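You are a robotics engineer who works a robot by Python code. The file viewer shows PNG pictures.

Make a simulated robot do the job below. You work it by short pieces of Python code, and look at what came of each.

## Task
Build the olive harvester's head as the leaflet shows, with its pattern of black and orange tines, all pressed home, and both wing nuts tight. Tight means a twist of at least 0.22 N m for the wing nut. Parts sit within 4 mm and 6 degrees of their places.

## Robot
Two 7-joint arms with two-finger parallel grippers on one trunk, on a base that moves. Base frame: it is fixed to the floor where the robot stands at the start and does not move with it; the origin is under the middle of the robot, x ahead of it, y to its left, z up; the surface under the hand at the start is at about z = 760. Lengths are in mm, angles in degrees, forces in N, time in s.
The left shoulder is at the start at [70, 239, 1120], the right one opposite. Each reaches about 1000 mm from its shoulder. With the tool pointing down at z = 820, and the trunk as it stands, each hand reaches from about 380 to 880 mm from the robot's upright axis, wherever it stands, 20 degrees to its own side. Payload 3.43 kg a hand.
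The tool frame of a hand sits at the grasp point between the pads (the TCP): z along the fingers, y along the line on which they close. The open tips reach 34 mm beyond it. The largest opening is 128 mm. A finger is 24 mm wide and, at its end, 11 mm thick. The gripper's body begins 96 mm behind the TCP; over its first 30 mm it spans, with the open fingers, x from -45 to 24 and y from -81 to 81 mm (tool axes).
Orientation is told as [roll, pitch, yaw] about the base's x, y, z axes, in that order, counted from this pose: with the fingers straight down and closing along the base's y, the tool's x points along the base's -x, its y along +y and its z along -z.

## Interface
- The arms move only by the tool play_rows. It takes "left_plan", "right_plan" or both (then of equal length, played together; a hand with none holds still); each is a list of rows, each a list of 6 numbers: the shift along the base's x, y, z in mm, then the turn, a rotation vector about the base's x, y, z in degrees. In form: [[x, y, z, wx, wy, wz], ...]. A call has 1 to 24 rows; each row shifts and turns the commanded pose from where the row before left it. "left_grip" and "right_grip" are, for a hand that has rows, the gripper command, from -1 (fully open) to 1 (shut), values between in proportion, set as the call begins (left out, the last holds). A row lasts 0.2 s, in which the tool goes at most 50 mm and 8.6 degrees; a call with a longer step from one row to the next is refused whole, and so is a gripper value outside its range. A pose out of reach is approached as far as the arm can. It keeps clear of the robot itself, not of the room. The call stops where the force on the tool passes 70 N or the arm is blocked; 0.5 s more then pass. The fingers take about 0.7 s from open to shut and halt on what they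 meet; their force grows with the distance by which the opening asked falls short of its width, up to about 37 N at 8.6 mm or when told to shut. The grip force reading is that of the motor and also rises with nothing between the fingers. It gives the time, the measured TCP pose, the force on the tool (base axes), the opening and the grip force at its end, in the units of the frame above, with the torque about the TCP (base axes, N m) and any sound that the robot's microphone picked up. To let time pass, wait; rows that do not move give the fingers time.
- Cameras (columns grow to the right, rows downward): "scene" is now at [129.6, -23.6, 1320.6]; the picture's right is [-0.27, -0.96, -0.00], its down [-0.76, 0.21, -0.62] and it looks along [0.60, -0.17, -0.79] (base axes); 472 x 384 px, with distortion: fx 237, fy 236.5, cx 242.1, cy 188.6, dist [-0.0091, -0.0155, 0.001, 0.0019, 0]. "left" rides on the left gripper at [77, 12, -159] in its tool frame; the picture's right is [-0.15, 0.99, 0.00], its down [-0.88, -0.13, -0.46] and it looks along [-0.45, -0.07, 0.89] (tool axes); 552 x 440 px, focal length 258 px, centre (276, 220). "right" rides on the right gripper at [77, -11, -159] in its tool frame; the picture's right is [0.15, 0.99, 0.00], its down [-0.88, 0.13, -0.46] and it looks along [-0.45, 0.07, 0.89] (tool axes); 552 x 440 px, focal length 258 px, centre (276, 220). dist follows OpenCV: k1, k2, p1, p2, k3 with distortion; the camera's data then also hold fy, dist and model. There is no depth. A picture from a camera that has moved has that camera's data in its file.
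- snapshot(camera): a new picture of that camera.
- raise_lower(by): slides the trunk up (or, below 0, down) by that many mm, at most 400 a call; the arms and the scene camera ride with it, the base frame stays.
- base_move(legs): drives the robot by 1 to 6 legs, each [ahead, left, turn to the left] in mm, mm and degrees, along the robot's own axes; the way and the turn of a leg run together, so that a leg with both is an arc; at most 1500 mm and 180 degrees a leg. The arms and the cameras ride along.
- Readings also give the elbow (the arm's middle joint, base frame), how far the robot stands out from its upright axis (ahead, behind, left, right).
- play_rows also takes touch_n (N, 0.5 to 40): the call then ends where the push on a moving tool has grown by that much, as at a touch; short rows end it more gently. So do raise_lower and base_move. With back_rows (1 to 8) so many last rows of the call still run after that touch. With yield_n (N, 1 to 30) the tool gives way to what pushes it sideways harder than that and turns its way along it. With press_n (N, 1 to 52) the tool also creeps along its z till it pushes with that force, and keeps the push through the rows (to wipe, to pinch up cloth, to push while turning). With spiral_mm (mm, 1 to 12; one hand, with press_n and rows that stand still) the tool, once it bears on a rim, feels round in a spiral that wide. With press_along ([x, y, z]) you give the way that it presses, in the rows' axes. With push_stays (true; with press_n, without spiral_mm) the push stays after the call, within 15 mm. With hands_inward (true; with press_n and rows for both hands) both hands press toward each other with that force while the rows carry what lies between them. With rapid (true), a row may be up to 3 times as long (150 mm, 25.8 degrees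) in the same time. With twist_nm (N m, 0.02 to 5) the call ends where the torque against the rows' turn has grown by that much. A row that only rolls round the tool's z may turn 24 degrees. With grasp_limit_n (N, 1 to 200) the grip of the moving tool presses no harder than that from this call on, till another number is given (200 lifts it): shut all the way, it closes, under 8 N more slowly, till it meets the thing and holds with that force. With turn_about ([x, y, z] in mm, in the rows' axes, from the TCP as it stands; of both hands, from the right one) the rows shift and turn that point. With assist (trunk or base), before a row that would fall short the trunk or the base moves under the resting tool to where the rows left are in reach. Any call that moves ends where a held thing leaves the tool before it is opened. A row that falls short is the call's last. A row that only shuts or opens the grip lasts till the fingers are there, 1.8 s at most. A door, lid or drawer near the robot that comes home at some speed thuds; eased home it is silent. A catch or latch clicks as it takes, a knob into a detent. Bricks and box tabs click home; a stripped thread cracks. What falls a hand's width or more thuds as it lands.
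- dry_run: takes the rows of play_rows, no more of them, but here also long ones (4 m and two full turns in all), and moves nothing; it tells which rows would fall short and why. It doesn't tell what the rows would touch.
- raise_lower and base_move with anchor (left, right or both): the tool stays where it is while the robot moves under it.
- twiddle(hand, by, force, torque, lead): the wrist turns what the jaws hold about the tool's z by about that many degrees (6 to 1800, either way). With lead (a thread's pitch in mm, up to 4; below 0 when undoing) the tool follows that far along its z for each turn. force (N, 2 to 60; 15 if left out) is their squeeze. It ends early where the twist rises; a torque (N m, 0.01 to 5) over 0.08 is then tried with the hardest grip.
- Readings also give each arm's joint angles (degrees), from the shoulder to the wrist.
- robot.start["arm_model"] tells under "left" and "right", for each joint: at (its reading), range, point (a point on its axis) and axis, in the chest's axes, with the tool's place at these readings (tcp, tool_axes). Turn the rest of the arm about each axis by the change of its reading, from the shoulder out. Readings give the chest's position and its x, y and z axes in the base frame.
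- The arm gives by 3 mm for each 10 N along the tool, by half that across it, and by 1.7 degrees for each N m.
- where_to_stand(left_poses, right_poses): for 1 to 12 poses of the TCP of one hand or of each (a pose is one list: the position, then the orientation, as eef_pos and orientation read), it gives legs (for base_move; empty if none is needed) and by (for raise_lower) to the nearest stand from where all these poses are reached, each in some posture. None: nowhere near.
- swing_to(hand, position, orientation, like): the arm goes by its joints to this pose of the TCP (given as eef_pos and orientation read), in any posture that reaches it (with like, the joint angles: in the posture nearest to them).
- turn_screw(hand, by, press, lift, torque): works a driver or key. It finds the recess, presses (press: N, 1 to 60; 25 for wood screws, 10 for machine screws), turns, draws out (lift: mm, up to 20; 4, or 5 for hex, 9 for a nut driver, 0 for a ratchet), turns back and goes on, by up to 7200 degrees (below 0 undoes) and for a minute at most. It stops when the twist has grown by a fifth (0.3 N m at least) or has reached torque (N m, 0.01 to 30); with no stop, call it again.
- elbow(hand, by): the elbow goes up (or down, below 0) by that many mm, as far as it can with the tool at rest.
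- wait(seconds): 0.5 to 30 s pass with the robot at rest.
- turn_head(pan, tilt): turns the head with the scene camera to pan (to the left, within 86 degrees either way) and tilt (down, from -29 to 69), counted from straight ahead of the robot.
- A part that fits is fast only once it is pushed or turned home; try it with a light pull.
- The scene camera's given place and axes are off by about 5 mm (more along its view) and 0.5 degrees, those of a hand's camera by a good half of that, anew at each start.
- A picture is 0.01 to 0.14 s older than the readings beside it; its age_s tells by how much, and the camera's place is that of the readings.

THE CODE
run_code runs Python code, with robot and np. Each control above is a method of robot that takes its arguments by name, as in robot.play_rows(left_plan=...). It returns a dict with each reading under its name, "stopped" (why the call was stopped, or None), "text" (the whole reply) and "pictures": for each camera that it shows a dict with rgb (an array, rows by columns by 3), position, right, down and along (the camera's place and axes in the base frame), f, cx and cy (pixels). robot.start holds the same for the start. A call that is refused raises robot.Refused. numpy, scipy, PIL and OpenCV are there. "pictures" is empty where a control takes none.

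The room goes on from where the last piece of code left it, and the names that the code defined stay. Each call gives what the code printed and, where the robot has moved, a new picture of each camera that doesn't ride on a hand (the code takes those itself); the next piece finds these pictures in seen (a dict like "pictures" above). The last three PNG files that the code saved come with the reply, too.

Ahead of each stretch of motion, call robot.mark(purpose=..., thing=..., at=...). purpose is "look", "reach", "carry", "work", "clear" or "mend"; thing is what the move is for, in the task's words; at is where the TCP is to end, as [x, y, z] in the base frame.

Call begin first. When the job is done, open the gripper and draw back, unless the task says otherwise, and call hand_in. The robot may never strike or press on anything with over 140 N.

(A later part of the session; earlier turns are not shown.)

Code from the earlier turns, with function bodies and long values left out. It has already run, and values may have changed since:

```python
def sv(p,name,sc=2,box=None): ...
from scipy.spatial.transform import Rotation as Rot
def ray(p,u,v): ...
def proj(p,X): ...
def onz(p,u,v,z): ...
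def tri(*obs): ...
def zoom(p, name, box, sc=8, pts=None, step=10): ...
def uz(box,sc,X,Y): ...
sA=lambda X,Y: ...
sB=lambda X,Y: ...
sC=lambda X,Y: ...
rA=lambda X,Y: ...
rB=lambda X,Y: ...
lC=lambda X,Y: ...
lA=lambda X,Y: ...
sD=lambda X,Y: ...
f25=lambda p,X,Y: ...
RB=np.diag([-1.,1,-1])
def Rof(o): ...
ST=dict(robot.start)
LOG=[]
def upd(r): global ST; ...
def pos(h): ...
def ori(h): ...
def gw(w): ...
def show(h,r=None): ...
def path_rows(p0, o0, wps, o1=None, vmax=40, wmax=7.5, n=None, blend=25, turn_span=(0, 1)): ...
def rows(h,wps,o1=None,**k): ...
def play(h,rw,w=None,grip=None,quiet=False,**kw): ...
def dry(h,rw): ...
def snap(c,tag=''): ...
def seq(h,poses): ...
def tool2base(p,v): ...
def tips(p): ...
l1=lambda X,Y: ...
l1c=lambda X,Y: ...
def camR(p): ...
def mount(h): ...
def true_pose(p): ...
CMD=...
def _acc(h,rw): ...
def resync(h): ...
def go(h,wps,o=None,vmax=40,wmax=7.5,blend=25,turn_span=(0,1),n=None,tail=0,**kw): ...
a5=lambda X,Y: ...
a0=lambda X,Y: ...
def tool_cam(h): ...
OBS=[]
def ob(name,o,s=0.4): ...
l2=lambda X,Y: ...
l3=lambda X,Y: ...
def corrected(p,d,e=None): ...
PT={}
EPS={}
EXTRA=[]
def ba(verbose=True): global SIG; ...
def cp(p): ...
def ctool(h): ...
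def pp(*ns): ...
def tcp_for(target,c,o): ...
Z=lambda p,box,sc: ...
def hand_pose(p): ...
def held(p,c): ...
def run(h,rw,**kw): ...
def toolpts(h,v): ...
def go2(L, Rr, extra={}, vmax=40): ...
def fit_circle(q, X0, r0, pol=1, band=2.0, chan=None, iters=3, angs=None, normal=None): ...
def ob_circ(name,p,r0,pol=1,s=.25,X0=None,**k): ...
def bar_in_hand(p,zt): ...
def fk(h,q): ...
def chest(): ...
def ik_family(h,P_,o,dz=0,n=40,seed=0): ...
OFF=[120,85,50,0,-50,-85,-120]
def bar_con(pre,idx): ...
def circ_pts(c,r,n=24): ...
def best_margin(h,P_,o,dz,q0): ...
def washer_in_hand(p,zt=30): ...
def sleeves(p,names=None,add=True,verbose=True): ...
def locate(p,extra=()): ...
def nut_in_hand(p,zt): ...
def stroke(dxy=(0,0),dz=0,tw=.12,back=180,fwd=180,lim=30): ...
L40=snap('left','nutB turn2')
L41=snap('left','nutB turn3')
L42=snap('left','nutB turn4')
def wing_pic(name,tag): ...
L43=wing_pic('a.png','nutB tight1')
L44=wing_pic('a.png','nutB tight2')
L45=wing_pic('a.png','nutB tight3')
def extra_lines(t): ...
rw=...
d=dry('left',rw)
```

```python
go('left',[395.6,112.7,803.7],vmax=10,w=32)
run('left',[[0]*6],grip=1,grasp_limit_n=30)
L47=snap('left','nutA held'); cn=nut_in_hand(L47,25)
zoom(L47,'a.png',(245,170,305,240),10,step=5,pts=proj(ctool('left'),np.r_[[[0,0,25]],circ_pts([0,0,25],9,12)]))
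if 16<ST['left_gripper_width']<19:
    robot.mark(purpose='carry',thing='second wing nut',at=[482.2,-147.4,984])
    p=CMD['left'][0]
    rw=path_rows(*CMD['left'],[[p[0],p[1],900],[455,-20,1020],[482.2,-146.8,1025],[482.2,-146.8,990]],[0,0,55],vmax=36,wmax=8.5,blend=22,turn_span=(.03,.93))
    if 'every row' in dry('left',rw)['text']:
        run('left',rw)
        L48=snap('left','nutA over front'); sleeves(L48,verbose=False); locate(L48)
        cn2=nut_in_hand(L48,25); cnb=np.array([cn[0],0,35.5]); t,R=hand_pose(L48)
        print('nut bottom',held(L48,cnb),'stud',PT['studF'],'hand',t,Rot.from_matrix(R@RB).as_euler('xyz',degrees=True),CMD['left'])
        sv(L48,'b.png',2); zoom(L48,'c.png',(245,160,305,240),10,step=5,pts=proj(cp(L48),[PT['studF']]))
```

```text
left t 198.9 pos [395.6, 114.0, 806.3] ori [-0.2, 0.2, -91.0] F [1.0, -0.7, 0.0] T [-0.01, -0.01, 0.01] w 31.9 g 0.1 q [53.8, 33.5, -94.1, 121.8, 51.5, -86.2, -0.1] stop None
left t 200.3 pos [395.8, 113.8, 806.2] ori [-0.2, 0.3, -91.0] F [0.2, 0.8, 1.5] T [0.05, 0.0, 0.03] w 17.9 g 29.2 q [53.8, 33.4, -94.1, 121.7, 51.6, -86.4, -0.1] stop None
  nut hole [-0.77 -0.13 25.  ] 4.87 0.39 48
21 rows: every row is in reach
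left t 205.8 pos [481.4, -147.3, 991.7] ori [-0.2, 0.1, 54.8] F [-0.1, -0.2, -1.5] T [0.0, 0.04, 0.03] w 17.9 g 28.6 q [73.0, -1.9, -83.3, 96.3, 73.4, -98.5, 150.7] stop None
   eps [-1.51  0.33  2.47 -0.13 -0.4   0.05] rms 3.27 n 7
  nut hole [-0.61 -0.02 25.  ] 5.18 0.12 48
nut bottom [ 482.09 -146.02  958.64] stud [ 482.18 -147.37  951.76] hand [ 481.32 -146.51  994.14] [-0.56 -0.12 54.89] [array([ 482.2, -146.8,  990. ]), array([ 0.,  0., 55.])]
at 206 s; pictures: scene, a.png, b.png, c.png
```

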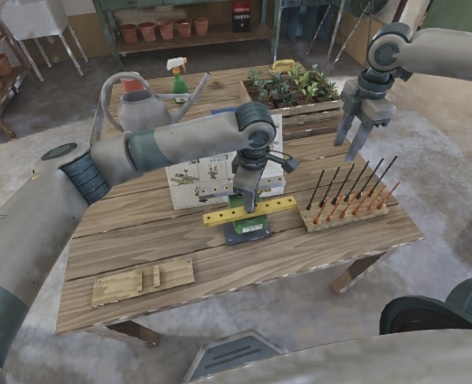

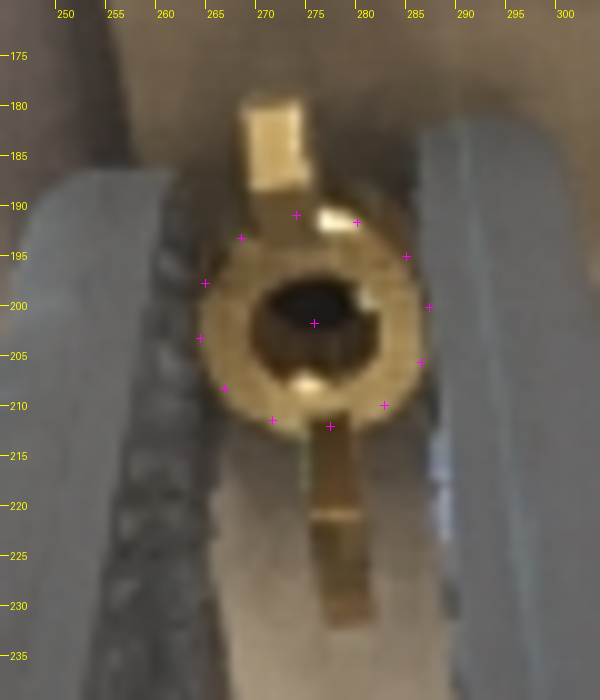

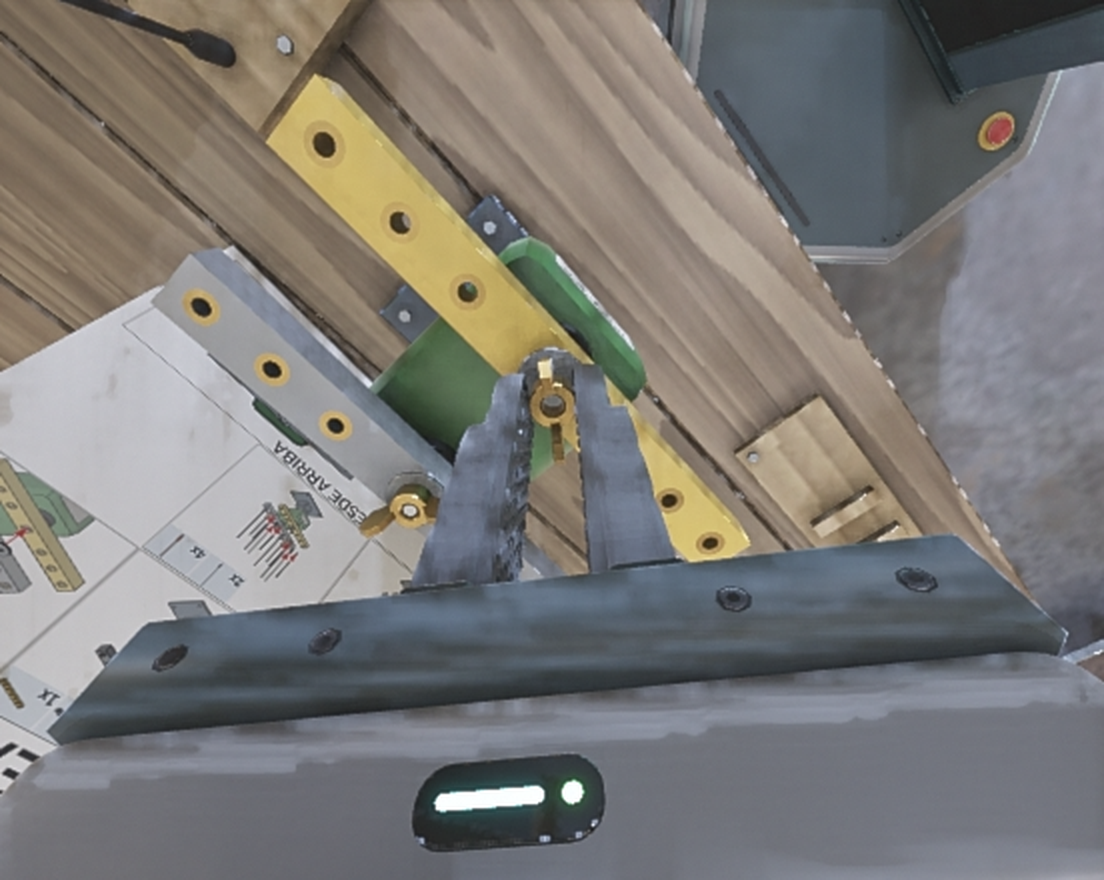

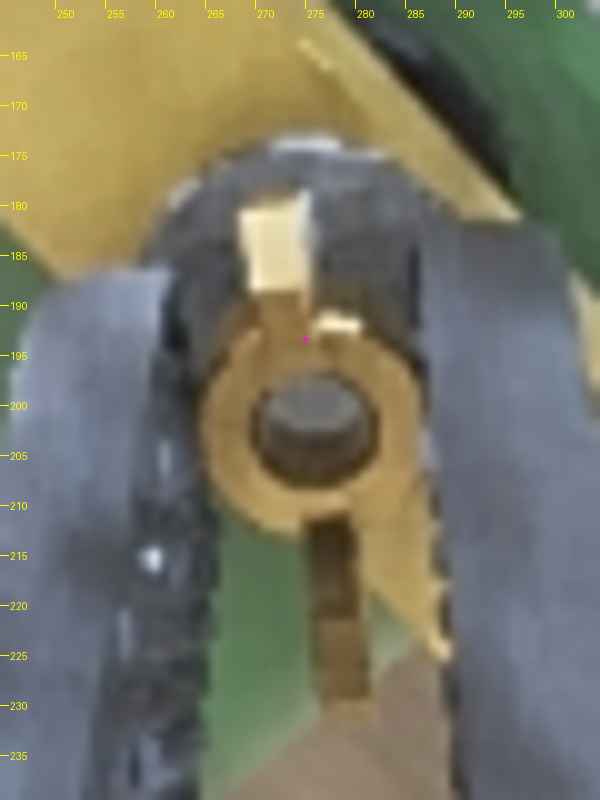

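```python
stale=[L41,L48]
OBS[:]=[o for o in OBS if not (o[1] is L48)]
def retire(pre,new,keep_not=()):
    global OBS
    OBS[:]=[((new+o[0][1:],)+o[1:] if o[0][0]==pre and o[0][1:].isdigit() else o) for o in OBS if not (o[0][0]==pre and o[0][1:].isdigit() and any(o[1] is p for p in keep_not))]
    for k in [k for k in PT if k[0]==pre and k[1:].isdigit()]: PT[new+k[1:]]=PT[k].copy()
retire('G','oG',[L41]); EXTRA[2]=bar_con('oG',[0,1,2,4,5,6]); EXTRA.append(bar_con('Y',[0,1,2,4,5,6]))
EPS.pop(id(L48))
sleeves(L48,[k for k in PT if k[0]=='Y']); locate(L48)
sleeves(L48,['G4','G5','G6'],add=False)
t,R=hand_pose(L48); cnb=np.array([-1.2,0,37])
print('nut bottom',held(L48,cnb),'stud',PT['studF'],'hand',t,Rot.from_matrix(R@RB).as_euler('xyz',degrees=True),CMD['left'])
zoom(L48,'a.png',(70,10,270,275),5,pts=proj(cp(L48),[PT[n] for n in('G4','G5','G6','pFR','rackS','studR','Y4','Y5','Y6')]))
```

```text
Y0 ok [-0.1 -1.3] 3.8 0.17 48
    Y1 ok [-0.07 -1.12] 3.83 0.15 48
    Y2 -- [-1.72  0.98] 3.37 0.73 47
    Y4 ok [-0.15 -0.07] 3.97 0.09 48
    Y5 ok [0.04 0.09] 3.87 0.16 47
    Y6 ok [0.01 0.33] 3.94 0.07 48
   eps [-0.26 -0.06  1.18  0.04  0.   -0.  ] rms 0.57 n 5
    G4 ok [-2.49  0.26] 7.35 0.07 48
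    G5 ok [-4.    0.46] 7.36 0.07 48
    G6 ok [-5.57  0.71] 7.29 0.09 48
nut bottom [ 482.28 -145.52  955.63] stud [ 482.18 -147.37  951.76] hand [ 481.5  -146.47  992.62] [-0.13 -0.03 54.84] [array([ 482.2, -146.8,  990. ]), array([ 0.,  0., 55.])]
at 206 s; pictures: a.png
```

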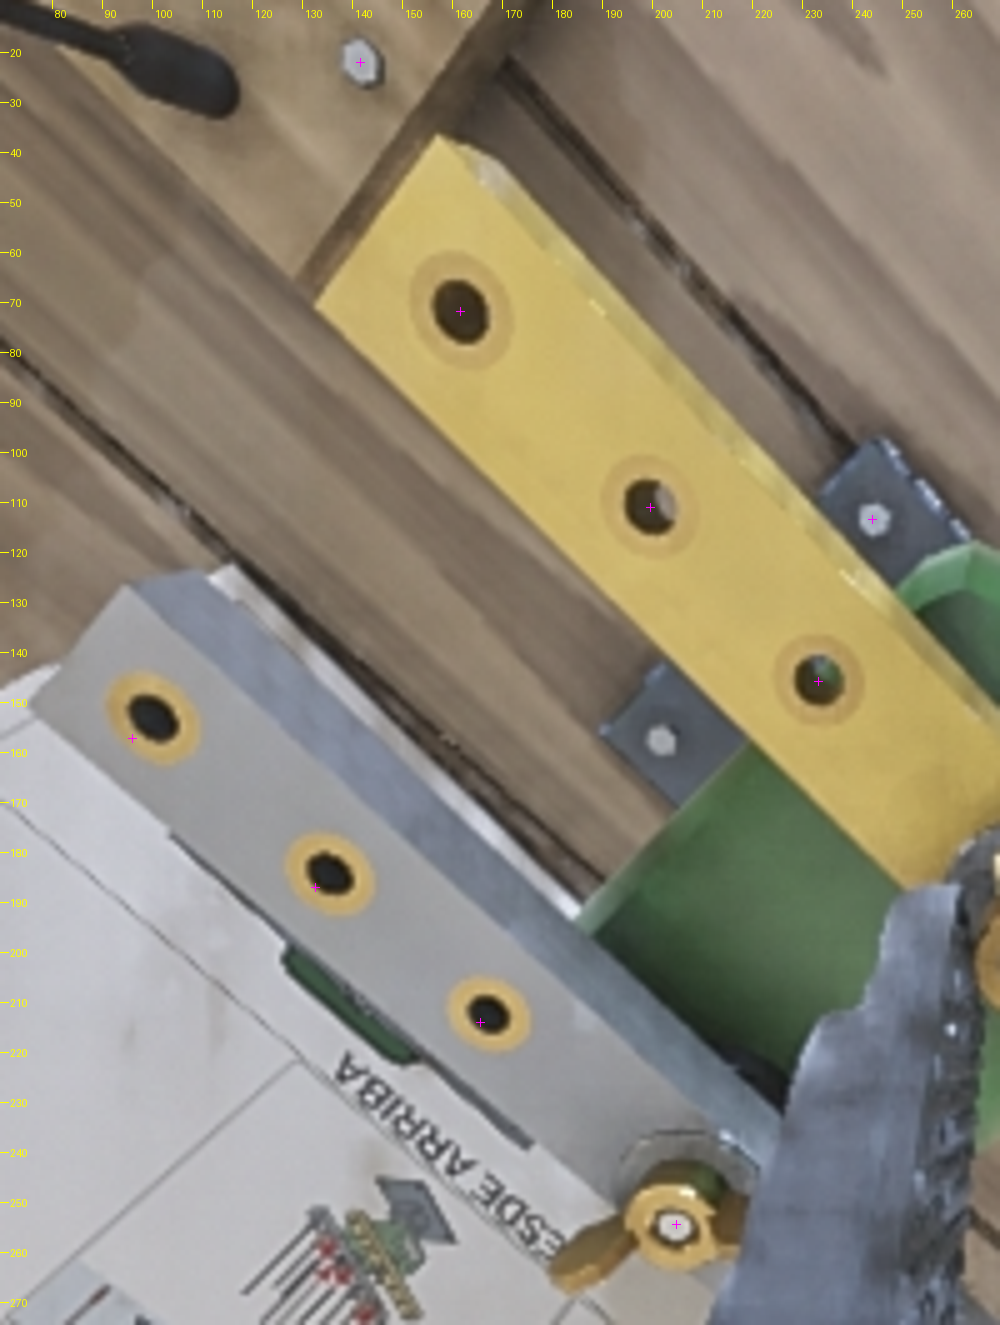

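```python
def bar_fit(p,pre,ang0,c0,verbose=False):
    q=cp(p); res=[]
    for a0 in ang0:
        out=[]
        for i,s_ in enumerate(OFF):
            if not s_: continue
            X=np.array(c0)+s_*np.array([-np.sin(np.radians(a0)),np.cos(np.radians(a0)),0]); uv=proj(q,circ_pts(X,10,8))
            if uv[:,0].min()<2 or uv[:,0].max()>549 or uv[:,1].min()<2 or uv[:,1].max()>300: continue
            try:
                if pre=='G': c_,r_,e_,k=fit_circle(q,X,7.4,1,band=3,chan=[-1,0,1]); ok=abs(r_-7.42)<.25 and e_<.17 and k>=44
                else: c_,r_,e_,k=fit_circle(q,X,4.0,1,band=2.8); ok=abs(r_-3.97)<.3 and e_<.2 and k>=44
            except Exception: continue
            if ok: out.append((s_,*c_[:2]))
        res.append(out)
    o=np.array(max(res,key=len))
    if len(o)<2: return None
    kx=np.polyfit(o[:,0],o[:,1],1); ky=np.polyfit(o[:,0],o[:,2],1)
    return round(float(np.degrees(np.arctan2(-kx[0],ky[0]))),2),np.array([kx[1],ky[1]]),round(float(np.hypot(kx[0],ky[0])),4),len(o)
for p in (L40,L41,L42,L43,L44,L45,L48):
    print(p['tag'],p['ori'][2],'G',bar_fit(p,'G',(-1.1,-2.4,-3.7),[572,-149,941.2]),'Y',bar_fit(p,'Y',(-1.1,),[481.8,-147.3,941]))
```

```text
nutB turn2 115.9 G (-1.03, array([ 571.93, -149.26]), 0.9971, 3) Y (-1.12, array([ 481.77, -147.35]), 1.0006, 4)
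nutB turn3 116.0 G (-1.24, array([ 572.2 , -149.18]), 0.998, 3) Y (-1.06, array([ 481.81, -147.29]), 1.0018, 4)
nutB turn4 -138.0 G (-1.36, array([ 571.18, -148.87]), 0.9969, 5) Y (-0.84, array([ 481.06, -147.52]), 0.9976, 3)
nutB tight1 -172.9 G (-3.67, array([ 572.43, -148.98]), 0.9976, 6) Y (-1.08, array([ 482.06, -147.28]), 0.9957, 2)
nutB tight2 120.0 G (-3.5, array([ 572.67, -149.09]), 1.0046, 3) Y (-1.03, array([ 481.69, -147.76]), 1.0073, 4)
nutB tight3 119.3 G (-3.55, array([ 571.93, -148.07]), 0.9976, 3) Y (-1.07, array([ 481.32, -146.51]), 1.0021, 4)
nutA over front 54.8 G (-3.67, array([ 571.69, -149.12]), 0.9949, 3) Y (-1.11, array([ 481.74, -147.27]), 1.0011, 5)
at 206 s; pictures: none, as the robot has not moved
```

```python
YN=[k for k in PT if k[0]=='Y']
cnb=np.array([-1.5,0,37.7])
run('left',[[-.3,-1.1,-1,0,0,0],[-.2,-.8,-1,0,0,0]])
L49=snap('left','nutA over front 2'); sleeves(L49,YN,verbose=False); locate(L49); t,R=hand_pose(L49)
print('nut bottom',held(L49,cnb),'stud',PT['studF'],'hand',t,CMD['left'])
zoom(L49,'c.png',(245,160,305,240),10,step=5,pts=proj(cp(L49),[PT['studF']]))
```

```text
left t 206.6 pos [481.4, -149.2, 989.6] ori [-0.2, 0.0, 54.8] F [0.3, -0.2, -1.7] T [-0.01, -0.04, 0.02] w 17.9 g 29.4 q [72.8, -2.2, -83.6, 95.7, 73.0, -98.3, 150.5] stop None
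   eps [ 0.14 -0.5   0.89  0.   -0.03 -0.02] rms 0.50 n 5
nut bottom [ 482.62 -147.48  951.28] stud [ 482.18 -147.37  951.76] hand [ 481.7  -148.66  988.98] [array([ 481.7, -148.7,  988. ]), array([ 0.,  0., 55.])]
at 207 s; pictures: scene, c.png
```

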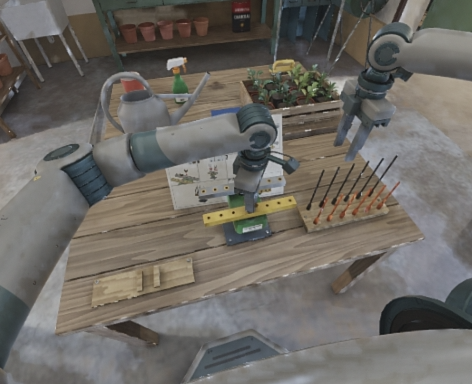

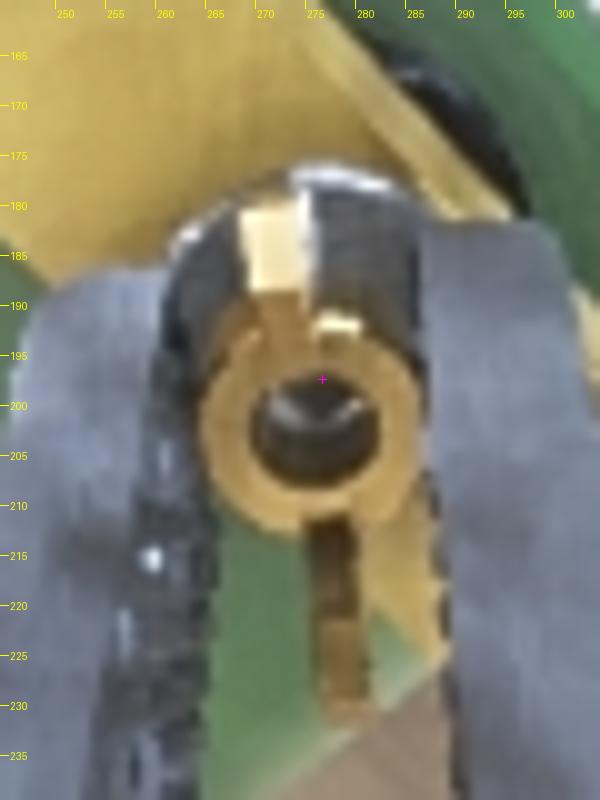

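```python
run('left',[[-.2,0,-1,0,0,0]]+[[0,0,-1,0,0,0]]*6,touch_n=3)
L50=snap('left','nutA on front'); sleeves(L50,YN,verbose=False); locate(L50); t,R=hand_pose(L50)
print('nut bottom',held(L50,cnb),'stud',PT['studF'],'hand',t,CMD['left']); nut_in_hand(L50,25)
zoom(L50,'c.png',(245,160,305,240),10,step=5,pts=proj(cp(L50),[PT['studF']]))
```

```text
left t 208.5 pos [481.1, -148.1, 984.6] ori [-0.1, 0.0, 54.8] F [-1.1, -0.1, 0.3] T [0.1, 0.02, 0.02] w 17.9 g 29.5 q [72.4, -2.1, -83.8, 95.7, 72.7, -98.1, 150.4] stop stopped in row 7 (left hand): the force on the tool changed by as much as was asked; the commanded pose now lies on the row's line, as far along as the tool got
   >> ["stopped in row 7 (left hand): the force on the tool changed by as much as was asked; the commanded pose now lies on the row's line, as far along as the tool got"]
   eps [-0.62 -0.06  0.19  0.01  0.05  0.04] rms 0.40 n 4
nut bottom [ 482.26 -146.67  946.89] stud [ 482.18 -147.37  951.76] hand [ 481.36 -147.86  984.59] [array([ 481.5, -148.7,  984.6]), array([ 0.,  0., 55.])]
  nut hole [-0.66 -0.02 25.  ] 5.12 0.16 45
at 208 s; pictures: scene, c.png
```

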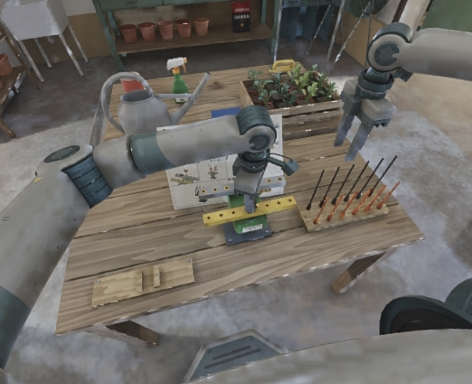

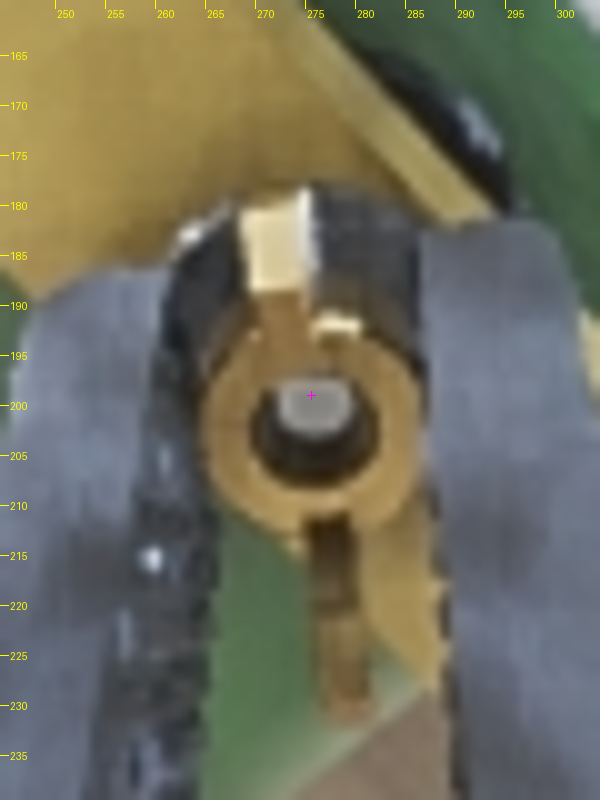

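```python
robot.mark(purpose='work',thing='second wing nut',at=[482,-147.5,979])
rw=[[0,0,0,0,0,-6]]+[[0,0,0,0,0,-22]]*14
print(robot.dry_run(left_plan=rw)['text'])
try:
    r=play('left',rw,press_n=3,twist_nm=0.13,turn_about=[.6,.85,0]); print(extra_lines(r['text']))
    L51=snap('left','nutA turn1'); sleeves(L51,YN,verbose=False); locate(L51); t,R=hand_pose(L51)
    print('hand',t,Rot.from_matrix(R@RB).as_euler('xyz',degrees=True))
    zoom(L51,'b.png',(245,160,305,240),10,step=5,pts=proj(cp(L51),[PT['studF']]))
except robot.Refused as e: print('refused',e)
```

```text
every row is in reach
left t 213.1 pos [481.3, -146.7, 983.7] ori [0.1, 0.0, 101.1] F [0.3, 1.9, -0.4] T [0.11, -0.09, 0.03] w 17.9 g 29.1 q [84.4, -2.3, -97.4, 95.2, 83.6, -83.3, -160.6] stop None
[]
   eps [-0.57  0.44  0.73  0.1   0.05  0.04] rms 0.62 n 4
hand [ 482.34 -148.17  983.45] [  0.27  -0.1  101.17]
at 213 s; pictures: scene, b.png
```

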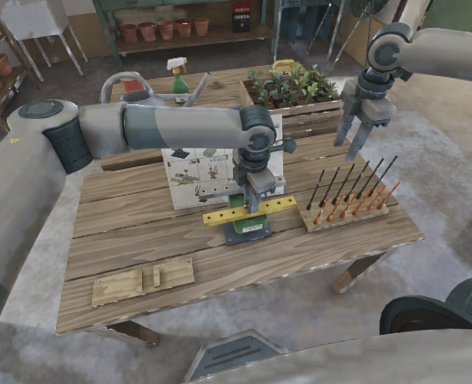

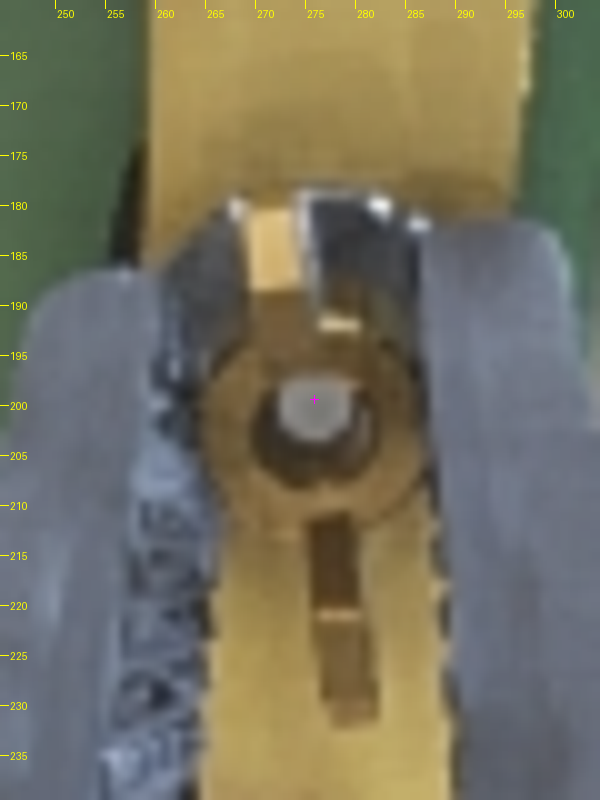

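```python
for k in range(4):
    r=stroke((-.15,1.2) if k==0 else (0,0),-1.2 if k==0 else -.6)
    if r['stopped']: break
L52=snap('left','nutA turn2'); sleeves(L52,YN,verbose=False); locate(L52); t,R=hand_pose(L52)
print('hand',t,Rot.from_matrix(R@RB).as_euler('xyz',degrees=True)); print(bar_fit(L52,'Y',(-1.1,-2.5),[481.8,-147.3,941]),bar_fit(L52,'G',(-3.6,),[572,-149,941]))
zoom(L52,'b.png',(245,160,305,240),10,step=5,pts=proj(cp(L52),[PT['studF']]))
def tilt_o(phi,yaw=88.9): return Rot.from_matrix(Rot.from_euler('x',phi,degrees=True).as_matrix()@Rot.from_euler('z',yaw,degrees=True).as_matrix()).as_euler('xyz',degrees=True)
o20=tilt_o(20); zt=Rof(o20)[:,2]; tipY=np.array([479.5,-272,930.]); tcpY=tipY-34*zt; print(o20,zt,tcpY)
CMD['right']=[np.array([522,-420.3,1089.]),np.array([0.1,-.1,88.9])]
rwR=path_rows(*CMD['right'],[tcpY-70*zt,tcpY-35*zt],o20,vmax=25,blend=20,turn_span=(0,.8)); dry('right',rwR+[[*(35*zt),0,0,0]])
```

```text
open at (array([ 482.7, -146. ,  981.5]), np.float64(-78.9), -0.02) -> left t 219.3 pos [482.1, -147.4, 980.8] ori [0.1, -0.1, 101.1] F [-0.6, 2.1, 0.5] T [0.01, -0.05, 0.02] w 17.9 g 27.7 q [84.4, -2.3, -97.9, 95.2, 83.6, -83.0, -160.5] stop None
open at (array([ 483.6, -146.5,  981. ]), np.float64(-79.0), -0.01) -> left t 225.7 pos [481.4, -146.5, 980.1] ori [0.1, -0.2, 100.8] F [-2.5, 2.2, 1.0] T [0.12, 0.09, 0.05] w 18.0 g 29.5 q [84.3, -2.4, -98.0, 95.0, 83.6, -82.9, -160.8] stop None
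open at (array([ 481.3, -146.1,  980.3]), np.float64(-78.9), 0.0) -> left t 231.7 pos [480.9, -147.0, 979.6] ori [-0.1, 0.1, 101.3] F [0.1, 2.1, 1.1] T [-0.01, 0.02, 0.06] w 18.0 g 29.0 q [84.6, -2.2, -97.9, 95.6, 83.4, -82.7, -160.1] stop None
open at (array([ 481.6, -148.4,  979.7]), np.float64(-78.8), -0.01) -> left t 237.8 pos [481.8, -146.2, 978.6] ori [0.1, -0.5, 100.7] F [-2.7, 4.9, 0.2] T [0.14, 0.11, 0.0] w 17.8 g 28.8 q [84.2, -2.5, -98.1, 94.8, 83.5, -83.1, -161.2] stop None
   eps [-0.46 -0.38  0.97  0.03  0.04  0.02] rms 0.63 n 4
hand [ 481.93 -146.84  979.29] [  0.19  -0.53 100.73]
(-1.07, array([ 481.76, -147.33]), 1.0005, 4) (-3.52, array([ 571.99, -148.82]), 0.9988, 4)
[  0.4  -20.    88.83] [ 0.    0.34 -0.94] [ 479.5  -283.63  961.95]
10 rows: every row is in reach
at 238 s; pictures: scene, b.png
```

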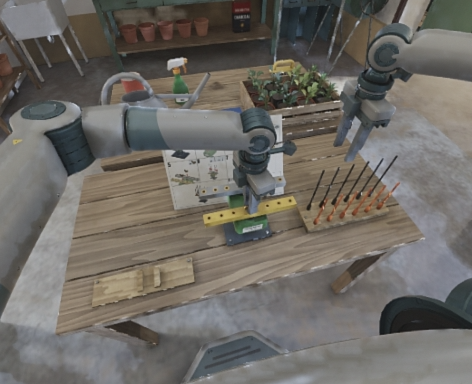

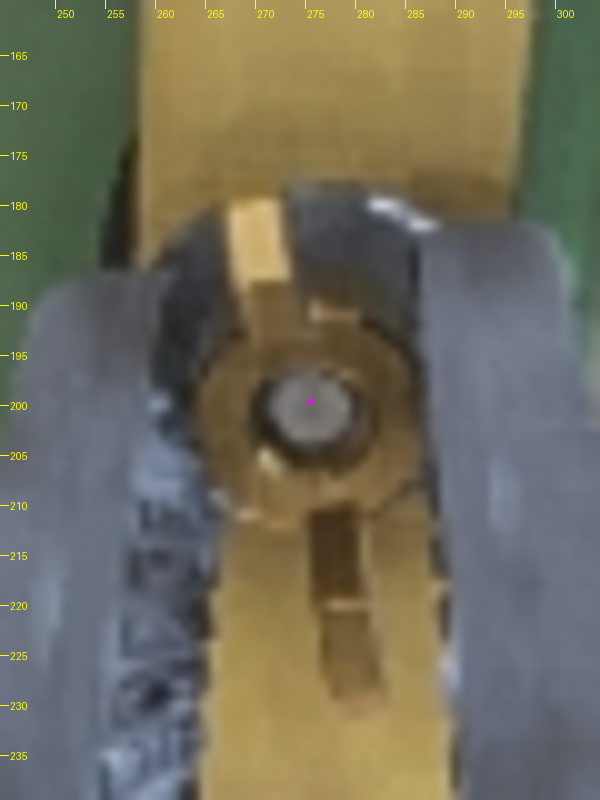

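```python
robot.mark(purpose='reach',thing='yellow bar, to steady it',at=[float(v) for v in tcpY.round()])
run('right',rwR,w=46)
R9=snap('right','steady Y pre'); sv(R9,'a.png',2.5); o_=sleeves(R9,YN); locate(R9); t,R=hand_pose(R9)
print(t,Rot.from_matrix(R@RB).as_euler('xyz',degrees=True),CMD['right']); print(bar_fit(R9,'G',(-3.6,),[572,-149,941]))
```

```text
right t 240.0 pos [478.8, -295.9, 995.3] ori [0.8, -19.9, 88.8] F [-1.1, 0.2, -0.8] T [-0.02, 0.02, -0.01] w 46.0 g 0.0 q [93.0, 66.9, -110.9, 121.3, 94.6, -58.1, -39.0] stop None
    Y1 -- [0.81 3.13] 2.81 0.31 32
    Y2 -- [-4.5  -1.76] 6.15 0.42 48
    Y4 -- [ 0.56 -0.71] 6.4 0.21 48
    Y5 -- [-0.87 -0.07] 4.28 0.63 48
    Y6 -- [-0.2  -0.95] 3.55 0.1 48
   eps [0. 0. 0. 0. 0. 0.] rms 0.00 n 0
[ 478.51 -295.94  995.72] [  0.81 -19.78  88.84] [array([ 479.5 , -295.6 ,  994.84]), array([  0.4 , -20.  ,  88.83])]
None
at 240 s; pictures: scene, a.png
```

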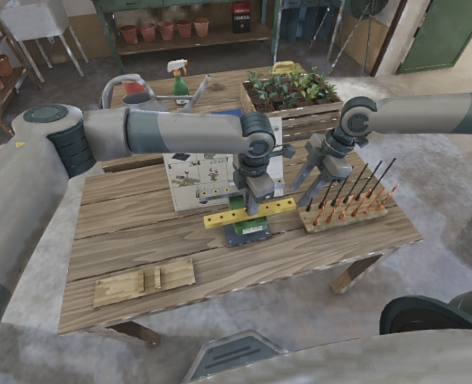

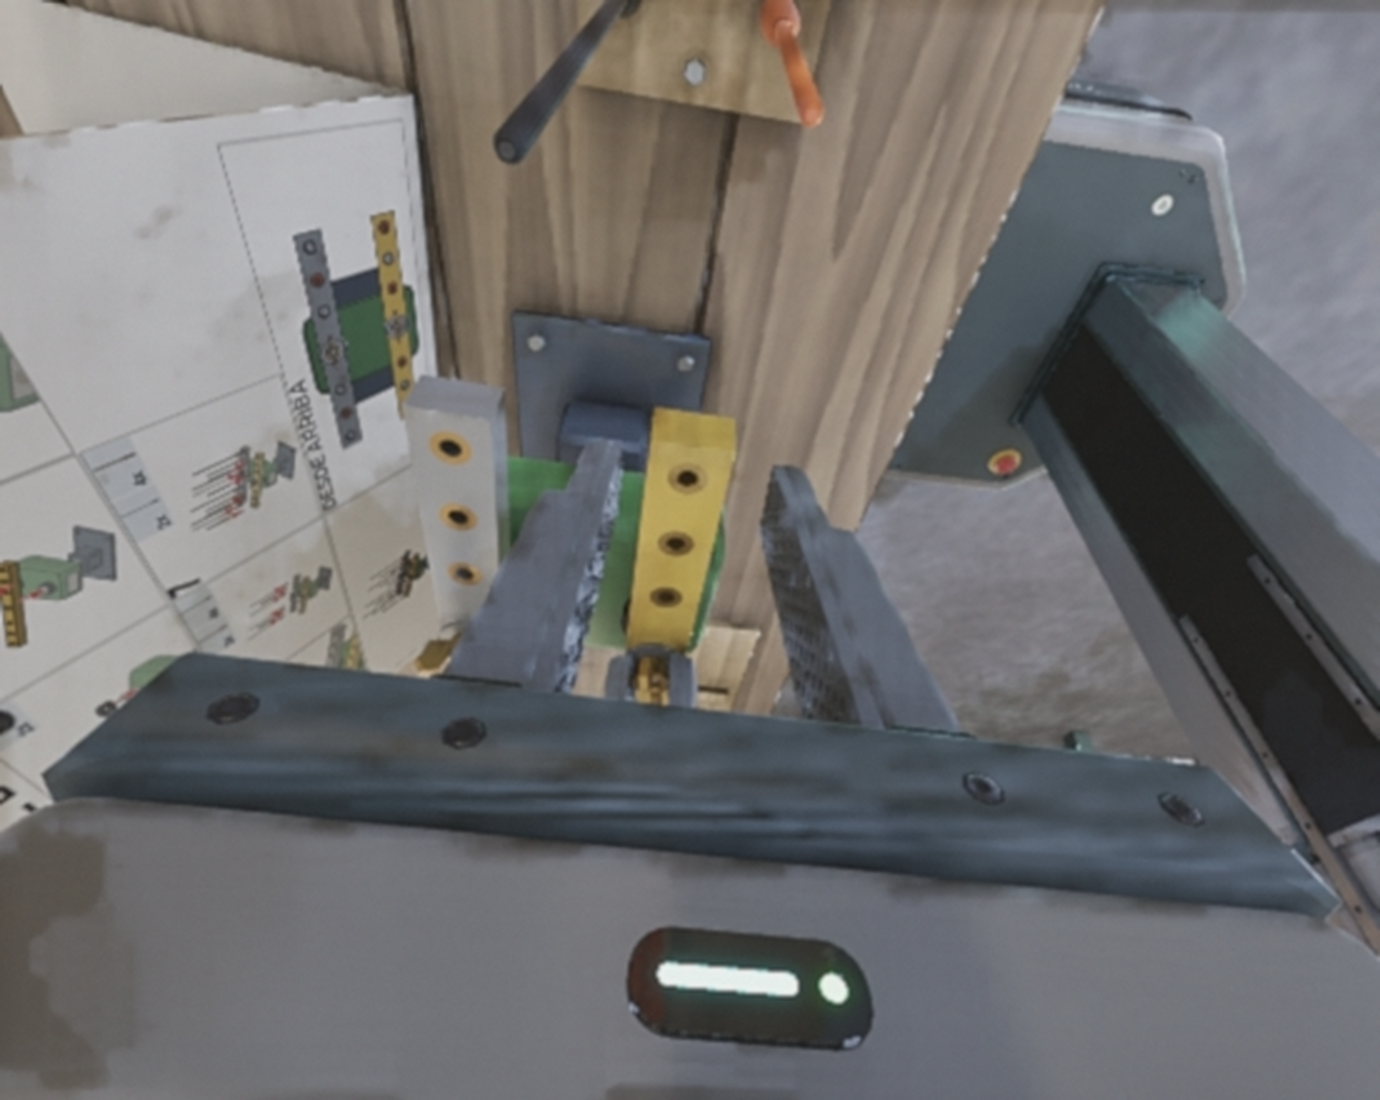

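```python
go('right',tcpY+[1.2,0,0],vmax=14)
robot.mark(purpose='work',thing='second wing nut, yellow bar steadied',at=[482,-147,979])
run('right',[[0]*6],w=31.8)
R10=snap('right','steady Y'); zoom(R10,'a.png',(150,120,350,290),6,pts=proj(cp(R10),[PT['Y6'],PT['Y5'],PT['pFR']]))
print(hand_pose(R10)[0])
print(robot.dry_run(left_plan=[[0,0,0,0,0,22.5]]*8+[[0,0,0,0,0,-22.5]]*8)['text'])
```

```text
right t 241.1 pos [480.2, -283.6, 963.8] ori [0.7, -20.0, 88.8] F [-0.7, 0.4, -0.1] T [0.0, 0.01, 0.0] w 46.0 g 0.1 q [89.0, 64.8, -110.7, 120.6, 91.1, -55.5, -37.0] stop None
right t 241.7 pos [480.2, -284.0, 963.8] ori [0.3, -19.9, 89.0] F [-0.8, 0.4, 0.8] T [-0.01, -0.01, -0.02] w 31.8 g 0.1 q [88.9, 65.0, -110.7, 120.9, 90.4, -55.3, -36.7] stop None
[ 479.68 -283.38  964.21]
every row is in reach
at 242 s; pictures: scene, a.png
```

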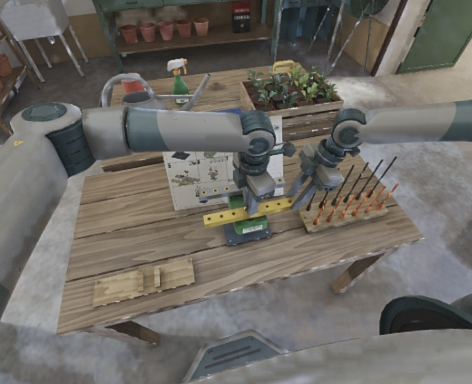

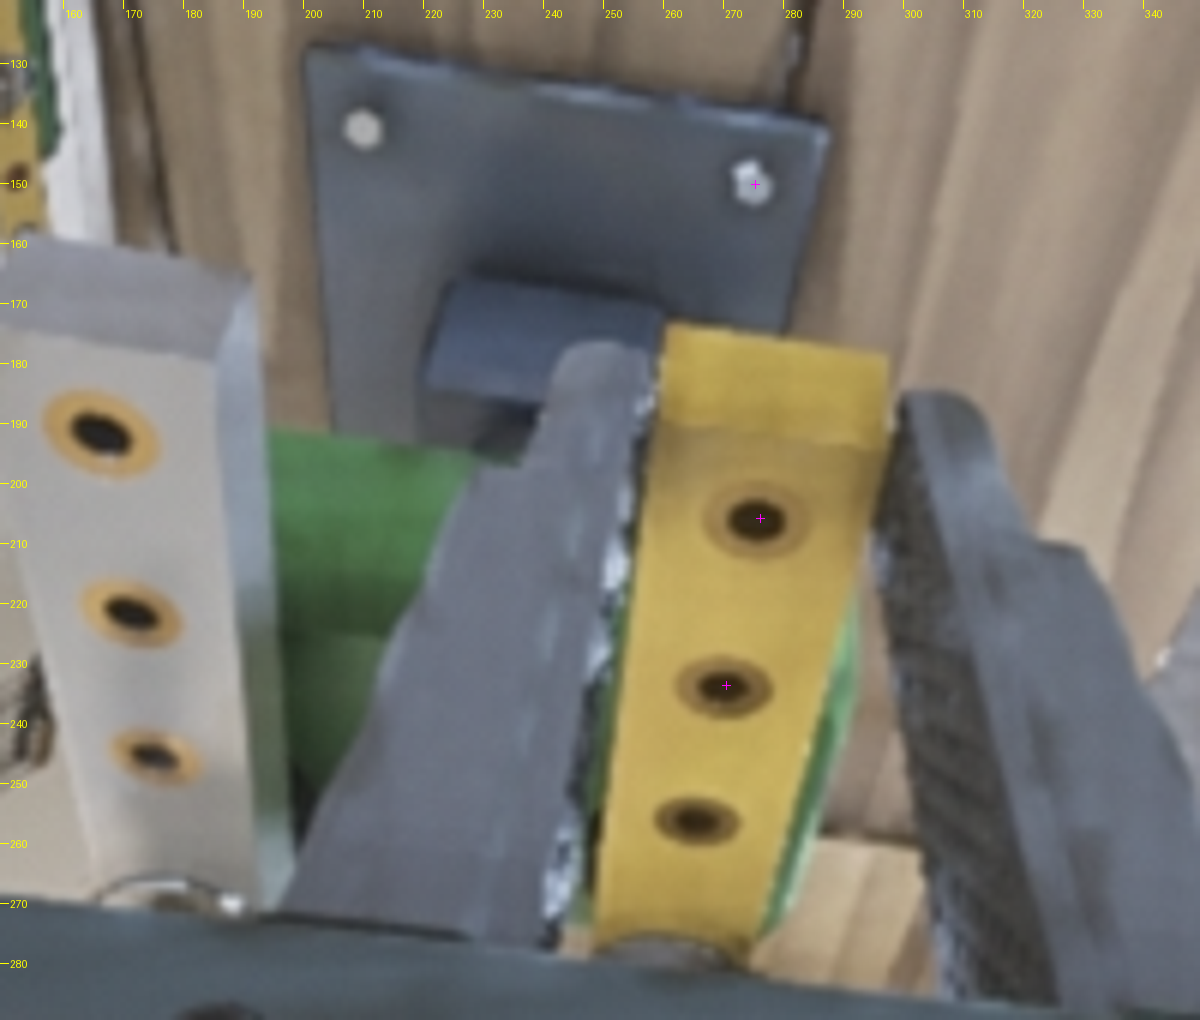

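```python
for k in range(3):
    r=stroke((0,.5) if k==0 else (0,0),0,tw=.13,lim=30 if k<1 else 200)
    if r['stopped']: break
show('right')
L53=wing_pic('a.png','nutA turn3'); print(bar_fit(L53,'Y',(-1.1,-2.5),[481.8,-147.3,941]))
```

```text
open at (array([ 483. , -147.1,  979. ]), np.float64(-79.0), -0.01) -> left t 248.3 pos [483.4, -146.7, 979.0] ori [-0.1, -0.1, 101.0] F [1.7, -1.9, 0.2] T [-0.05, -0.07, 0.01] w 18.1 g 29.0 q [83.1, -2.3, -97.8, 95.1, 82.2, -83.3, -160.5] stop None
open at (array([ 482. , -147. ,  979.2]), np.float64(-78.8), -0.03) -> left t 253.9 pos [482.5, -146.0, 978.5] ori [0.1, 0.0, 101.3] F [-1.5, -0.9, 0.6] T [-0.06, -0.01, 0.05] w 17.6 g 36.8 q [83.6, -2.2, -98.3, 95.1, 82.7, -82.6, -160.4] stop None
open at (array([ 482.4, -148.1,  980.7]), np.float64(-78.8), 0.0) -> left t 258.7 pos [482.2, -147.6, 980.3] ori [-0.4, 0.1, -136.8] F [-1.1, 0.1, 0.2] T [0.02, 0.06, -0.12] w 16.5 g 32.2 q [78.2, -1.9, -92.0, 94.8, 78.1, -89.6, -39.7] stop stopped in row 5 (left hand): the torque grew by the amount asked; the commanded pose is now the measured one
   >> ['stopped in row 5 (left hand): the torque grew by the amount asked; the commanded pose is now the measured one']
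right t 258.7 pos [480.1, -283.8, 963.4] ori [0.4, -19.9, 89.0] F [-0.2, -0.3, -1.2] T [-0.01, -0.02, 0.01] w 31.8 g 0.0 q [88.8, 64.8, -110.7, 120.9, 90.3, -55.2, -36.5] stop stopped in row 5 (left hand): the torque grew by the amount asked; the commanded pose is now the measured one
(-1.42, array([ 482.58, -146.78]), 0.9971, 4)
at 259 s; pictures: scene, a.png
```

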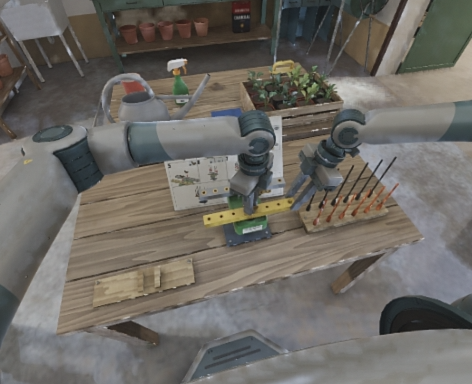

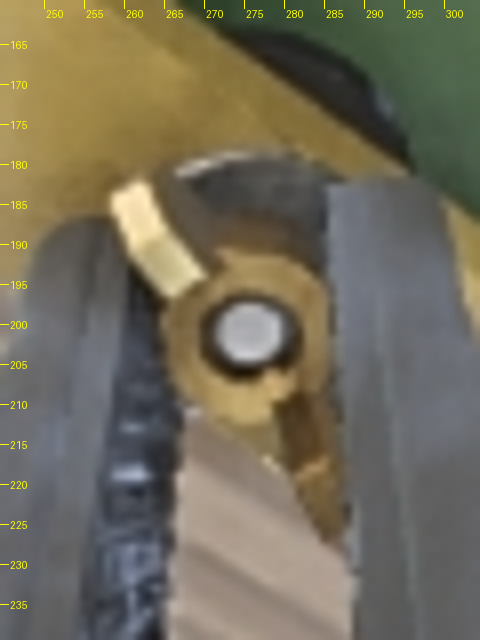

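```python
r=play('left',[[0,0,0,0,0,-6]]*13+[[0]*6]*2,twist_nm=0.45); show('right')
if not r['stopped']:
    r=play('left',[[0,0,0,0,0,-3]]*15+[[0]*6]*2,twist_nm=0.22); show('right')
print(extra_lines(r['text']))
L54=wing_pic('a.png','nutA tight1'); print(bar_fit(L54,'Y',(-1.1,-2.5),[481.8,-147.3,941]))
```

```text
left t 262.0 pos [482.5, -146.4, 978.9] ori [-0.2, 0.0, 146.1] F [2.2, 0.0, 0.1] T [-0.06, -0.03, 0.25] w 16.8 g 33.3 q [81.8, -2.2, -96.2, 95.1, 81.0, -84.9, -115.7] stop None
right t 262.0 pos [480.0, -283.8, 963.4] ori [0.4, -19.9, 89.0] F [-0.8, -1.1, -0.2] T [-0.01, 0.02, 0.0] w 31.9 g 1.0 q [88.8, 64.8, -110.7, 120.9, 90.2, -55.2, -36.5] stop None
left t 265.8 pos [482.5, -146.4, 978.8] ori [-0.1, -0.2, 101.5] F [-1.6, -0.1, -0.3] T [0.0, 0.03, 0.08] w 16.7 g 33.7 q [83.0, -2.3, -97.7, 94.9, 82.2, -83.3, -160.3] stop stopped in row 17 (left hand): the torque grew by the amount asked; the commanded pose is now the measured one
right t 265.8 pos [480.0, -283.9, 963.5] ori [0.4, -19.9, 89.0] F [0.0, 1.4, 0.0] T [0.02, -0.01, -0.01] w 31.8 g 0.5 q [88.7, 64.8, -110.7, 120.9, 90.2, -55.1, -36.5] stop stopped in row 17 (left hand): the torque grew by the amount asked; the commanded pose is now the measured one
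['stopped in row 17 (left hand): the torque grew by the amount asked; the commanded pose is now the measured one']
(-1.62, array([ 481.17, -146.  ]), 0.9999, 4)
at 266 s; pictures: scene, a.png
```

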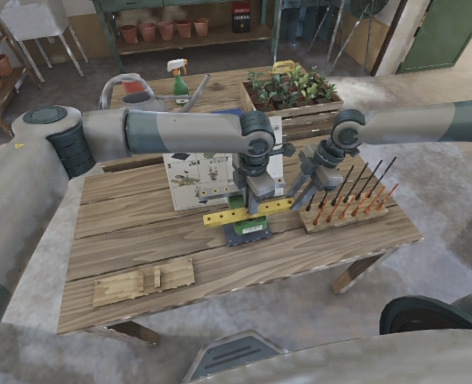

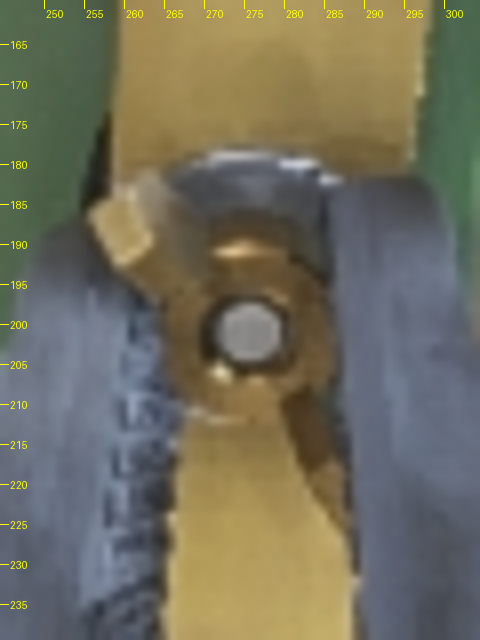

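```python
for k in range(4):
    r=play('left',[[0,0,0,0,0,-.8]]*2+[[0]*6]*4); print(extra_lines(r['text']))
    if r['stopped'] or ST['left_torque'][2]>.33: break
show('right'); L55=wing_pic('a.png','nutA tight2'); print(bar_fit(L55,'Y',(-1.1,-2.5),[481.8,-147.3,941]))
```

```text
left t 267.1 pos [482.6, -146.4, 978.9] ori [0.0, -0.1, 101.0] F [-1.8, -0.5, -0.4] T [-0.06, -0.02, 0.53] w 17.3 g 34.1 q [83.0, -2.3, -97.6, 94.9, 82.3, -83.3, -160.9] stop None
[]
right t 267.1 pos [479.9, -283.8, 963.4] ori [0.4, -19.9, 89.0] F [0.9, 1.4, -0.2] T [-0.03, -0.01, 0.0] w 31.6 g 0.0 q [88.7, 64.8, -110.7, 120.9, 90.2, -55.1, -36.5] stop None
(-1.74, array([ 481.86, -147.74]), 0.9999, 4)
at 267 s; pictures: scene, a.png
```

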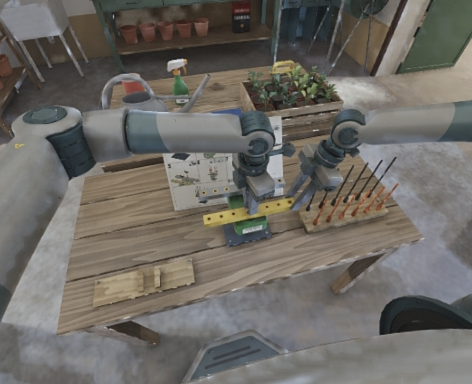

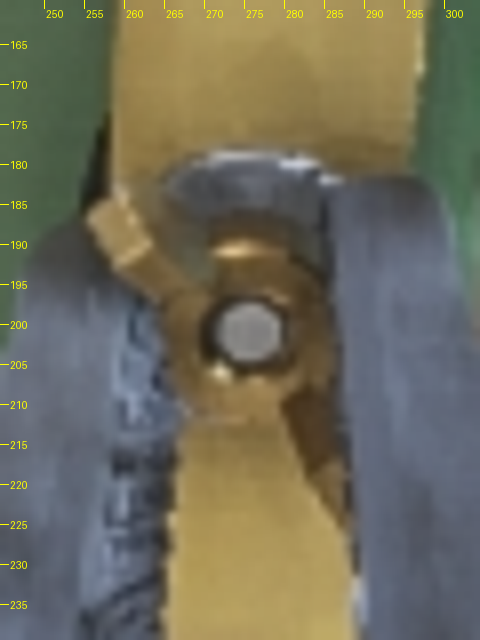

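```python
zoom(L52,'a.png',(120,130,220,230),10,step=5,pts=proj(cp(L52),[PT['studR']]+[PT['studR']+[r_*np.cos(np.radians(147)),r_*np.sin(np.radians(147)),9.5] for r_ in(-20,-14,14,20)]))
CMD['left']=[np.array([482.4,-146.8,979.]),np.array([0,-.1,99.9])]
robot.mark(purpose='clear',thing='second wing nut and yellow bar',at=[482,-147,1008])
r=upd(robot.play_rows(left_plan=[[0]*6],right_plan=[[0]*6],left_grip=gw(48),right_grip=gw(46)))
tipG=np.array([564.6,-273,930.]); tcpG=tipG-34*zt
robot.mark(purpose='mend',thing='grey bar, set straight',at=[float(v) for v in tcpG.round()])
pR=CMD['right'][0]
go2(dict(wps=[[482.4,-146.8,1012],[572.3,-148,1012],[572.3,-148,1000]],o=[0,0,120],blend=12),dict(wps=[pR-38*zt,tcpG-38*zt,tcpG-28*zt],blend=12),vmax=22)
L56=snap('left','rear nut again'); R11=snap('right','steady G pre')
zoom(L56,'b.png',(225,145,325,245),10,step=5,pts=proj(cp(L56),[PT['studR']])); sv(R11,'c.png',2)
print(hand_pose(L56)[0],hand_pose(R11)[0],bar_fit(L56,'G',(-3.6,),[572,-149,941]),bar_fit(L56,'Y',(-1.7,),[481.8,-147.3,941]))
```

```text
left t 270.1 pos [572.0, -150.8, 999.0] ori [-0.3, 0.0, 120.2] F [0.3, 0.1, 0.1] T [-0.01, 0.03, 0.0] w 48.0 g 0.1 q [84.0, -3.5, -94.4, 79.1, 84.5, -85.0, -156.8] stop None
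right t 270.1 pos [563.4, -294.2, 992.0] ori [0.3, -20.0, 88.9] F [-0.4, -0.5, 0.6] T [0.0, 0.0, -0.02] w 45.8 g 0.0 q [88.9, 59.3, -104.6, 106.5, 99.8, -60.9, -46.7] stop None
[ 572.17 -149.42 1000.13] [ 562.48 -293.06  991.96] (-3.7, array([ 572.69, -148.7 ]), 0.9998, 4) (-1.71, array([ 482.64, -147.07]), 1.001, 3)
at 270 s; pictures: scene, a.png, b.png, c.png
```

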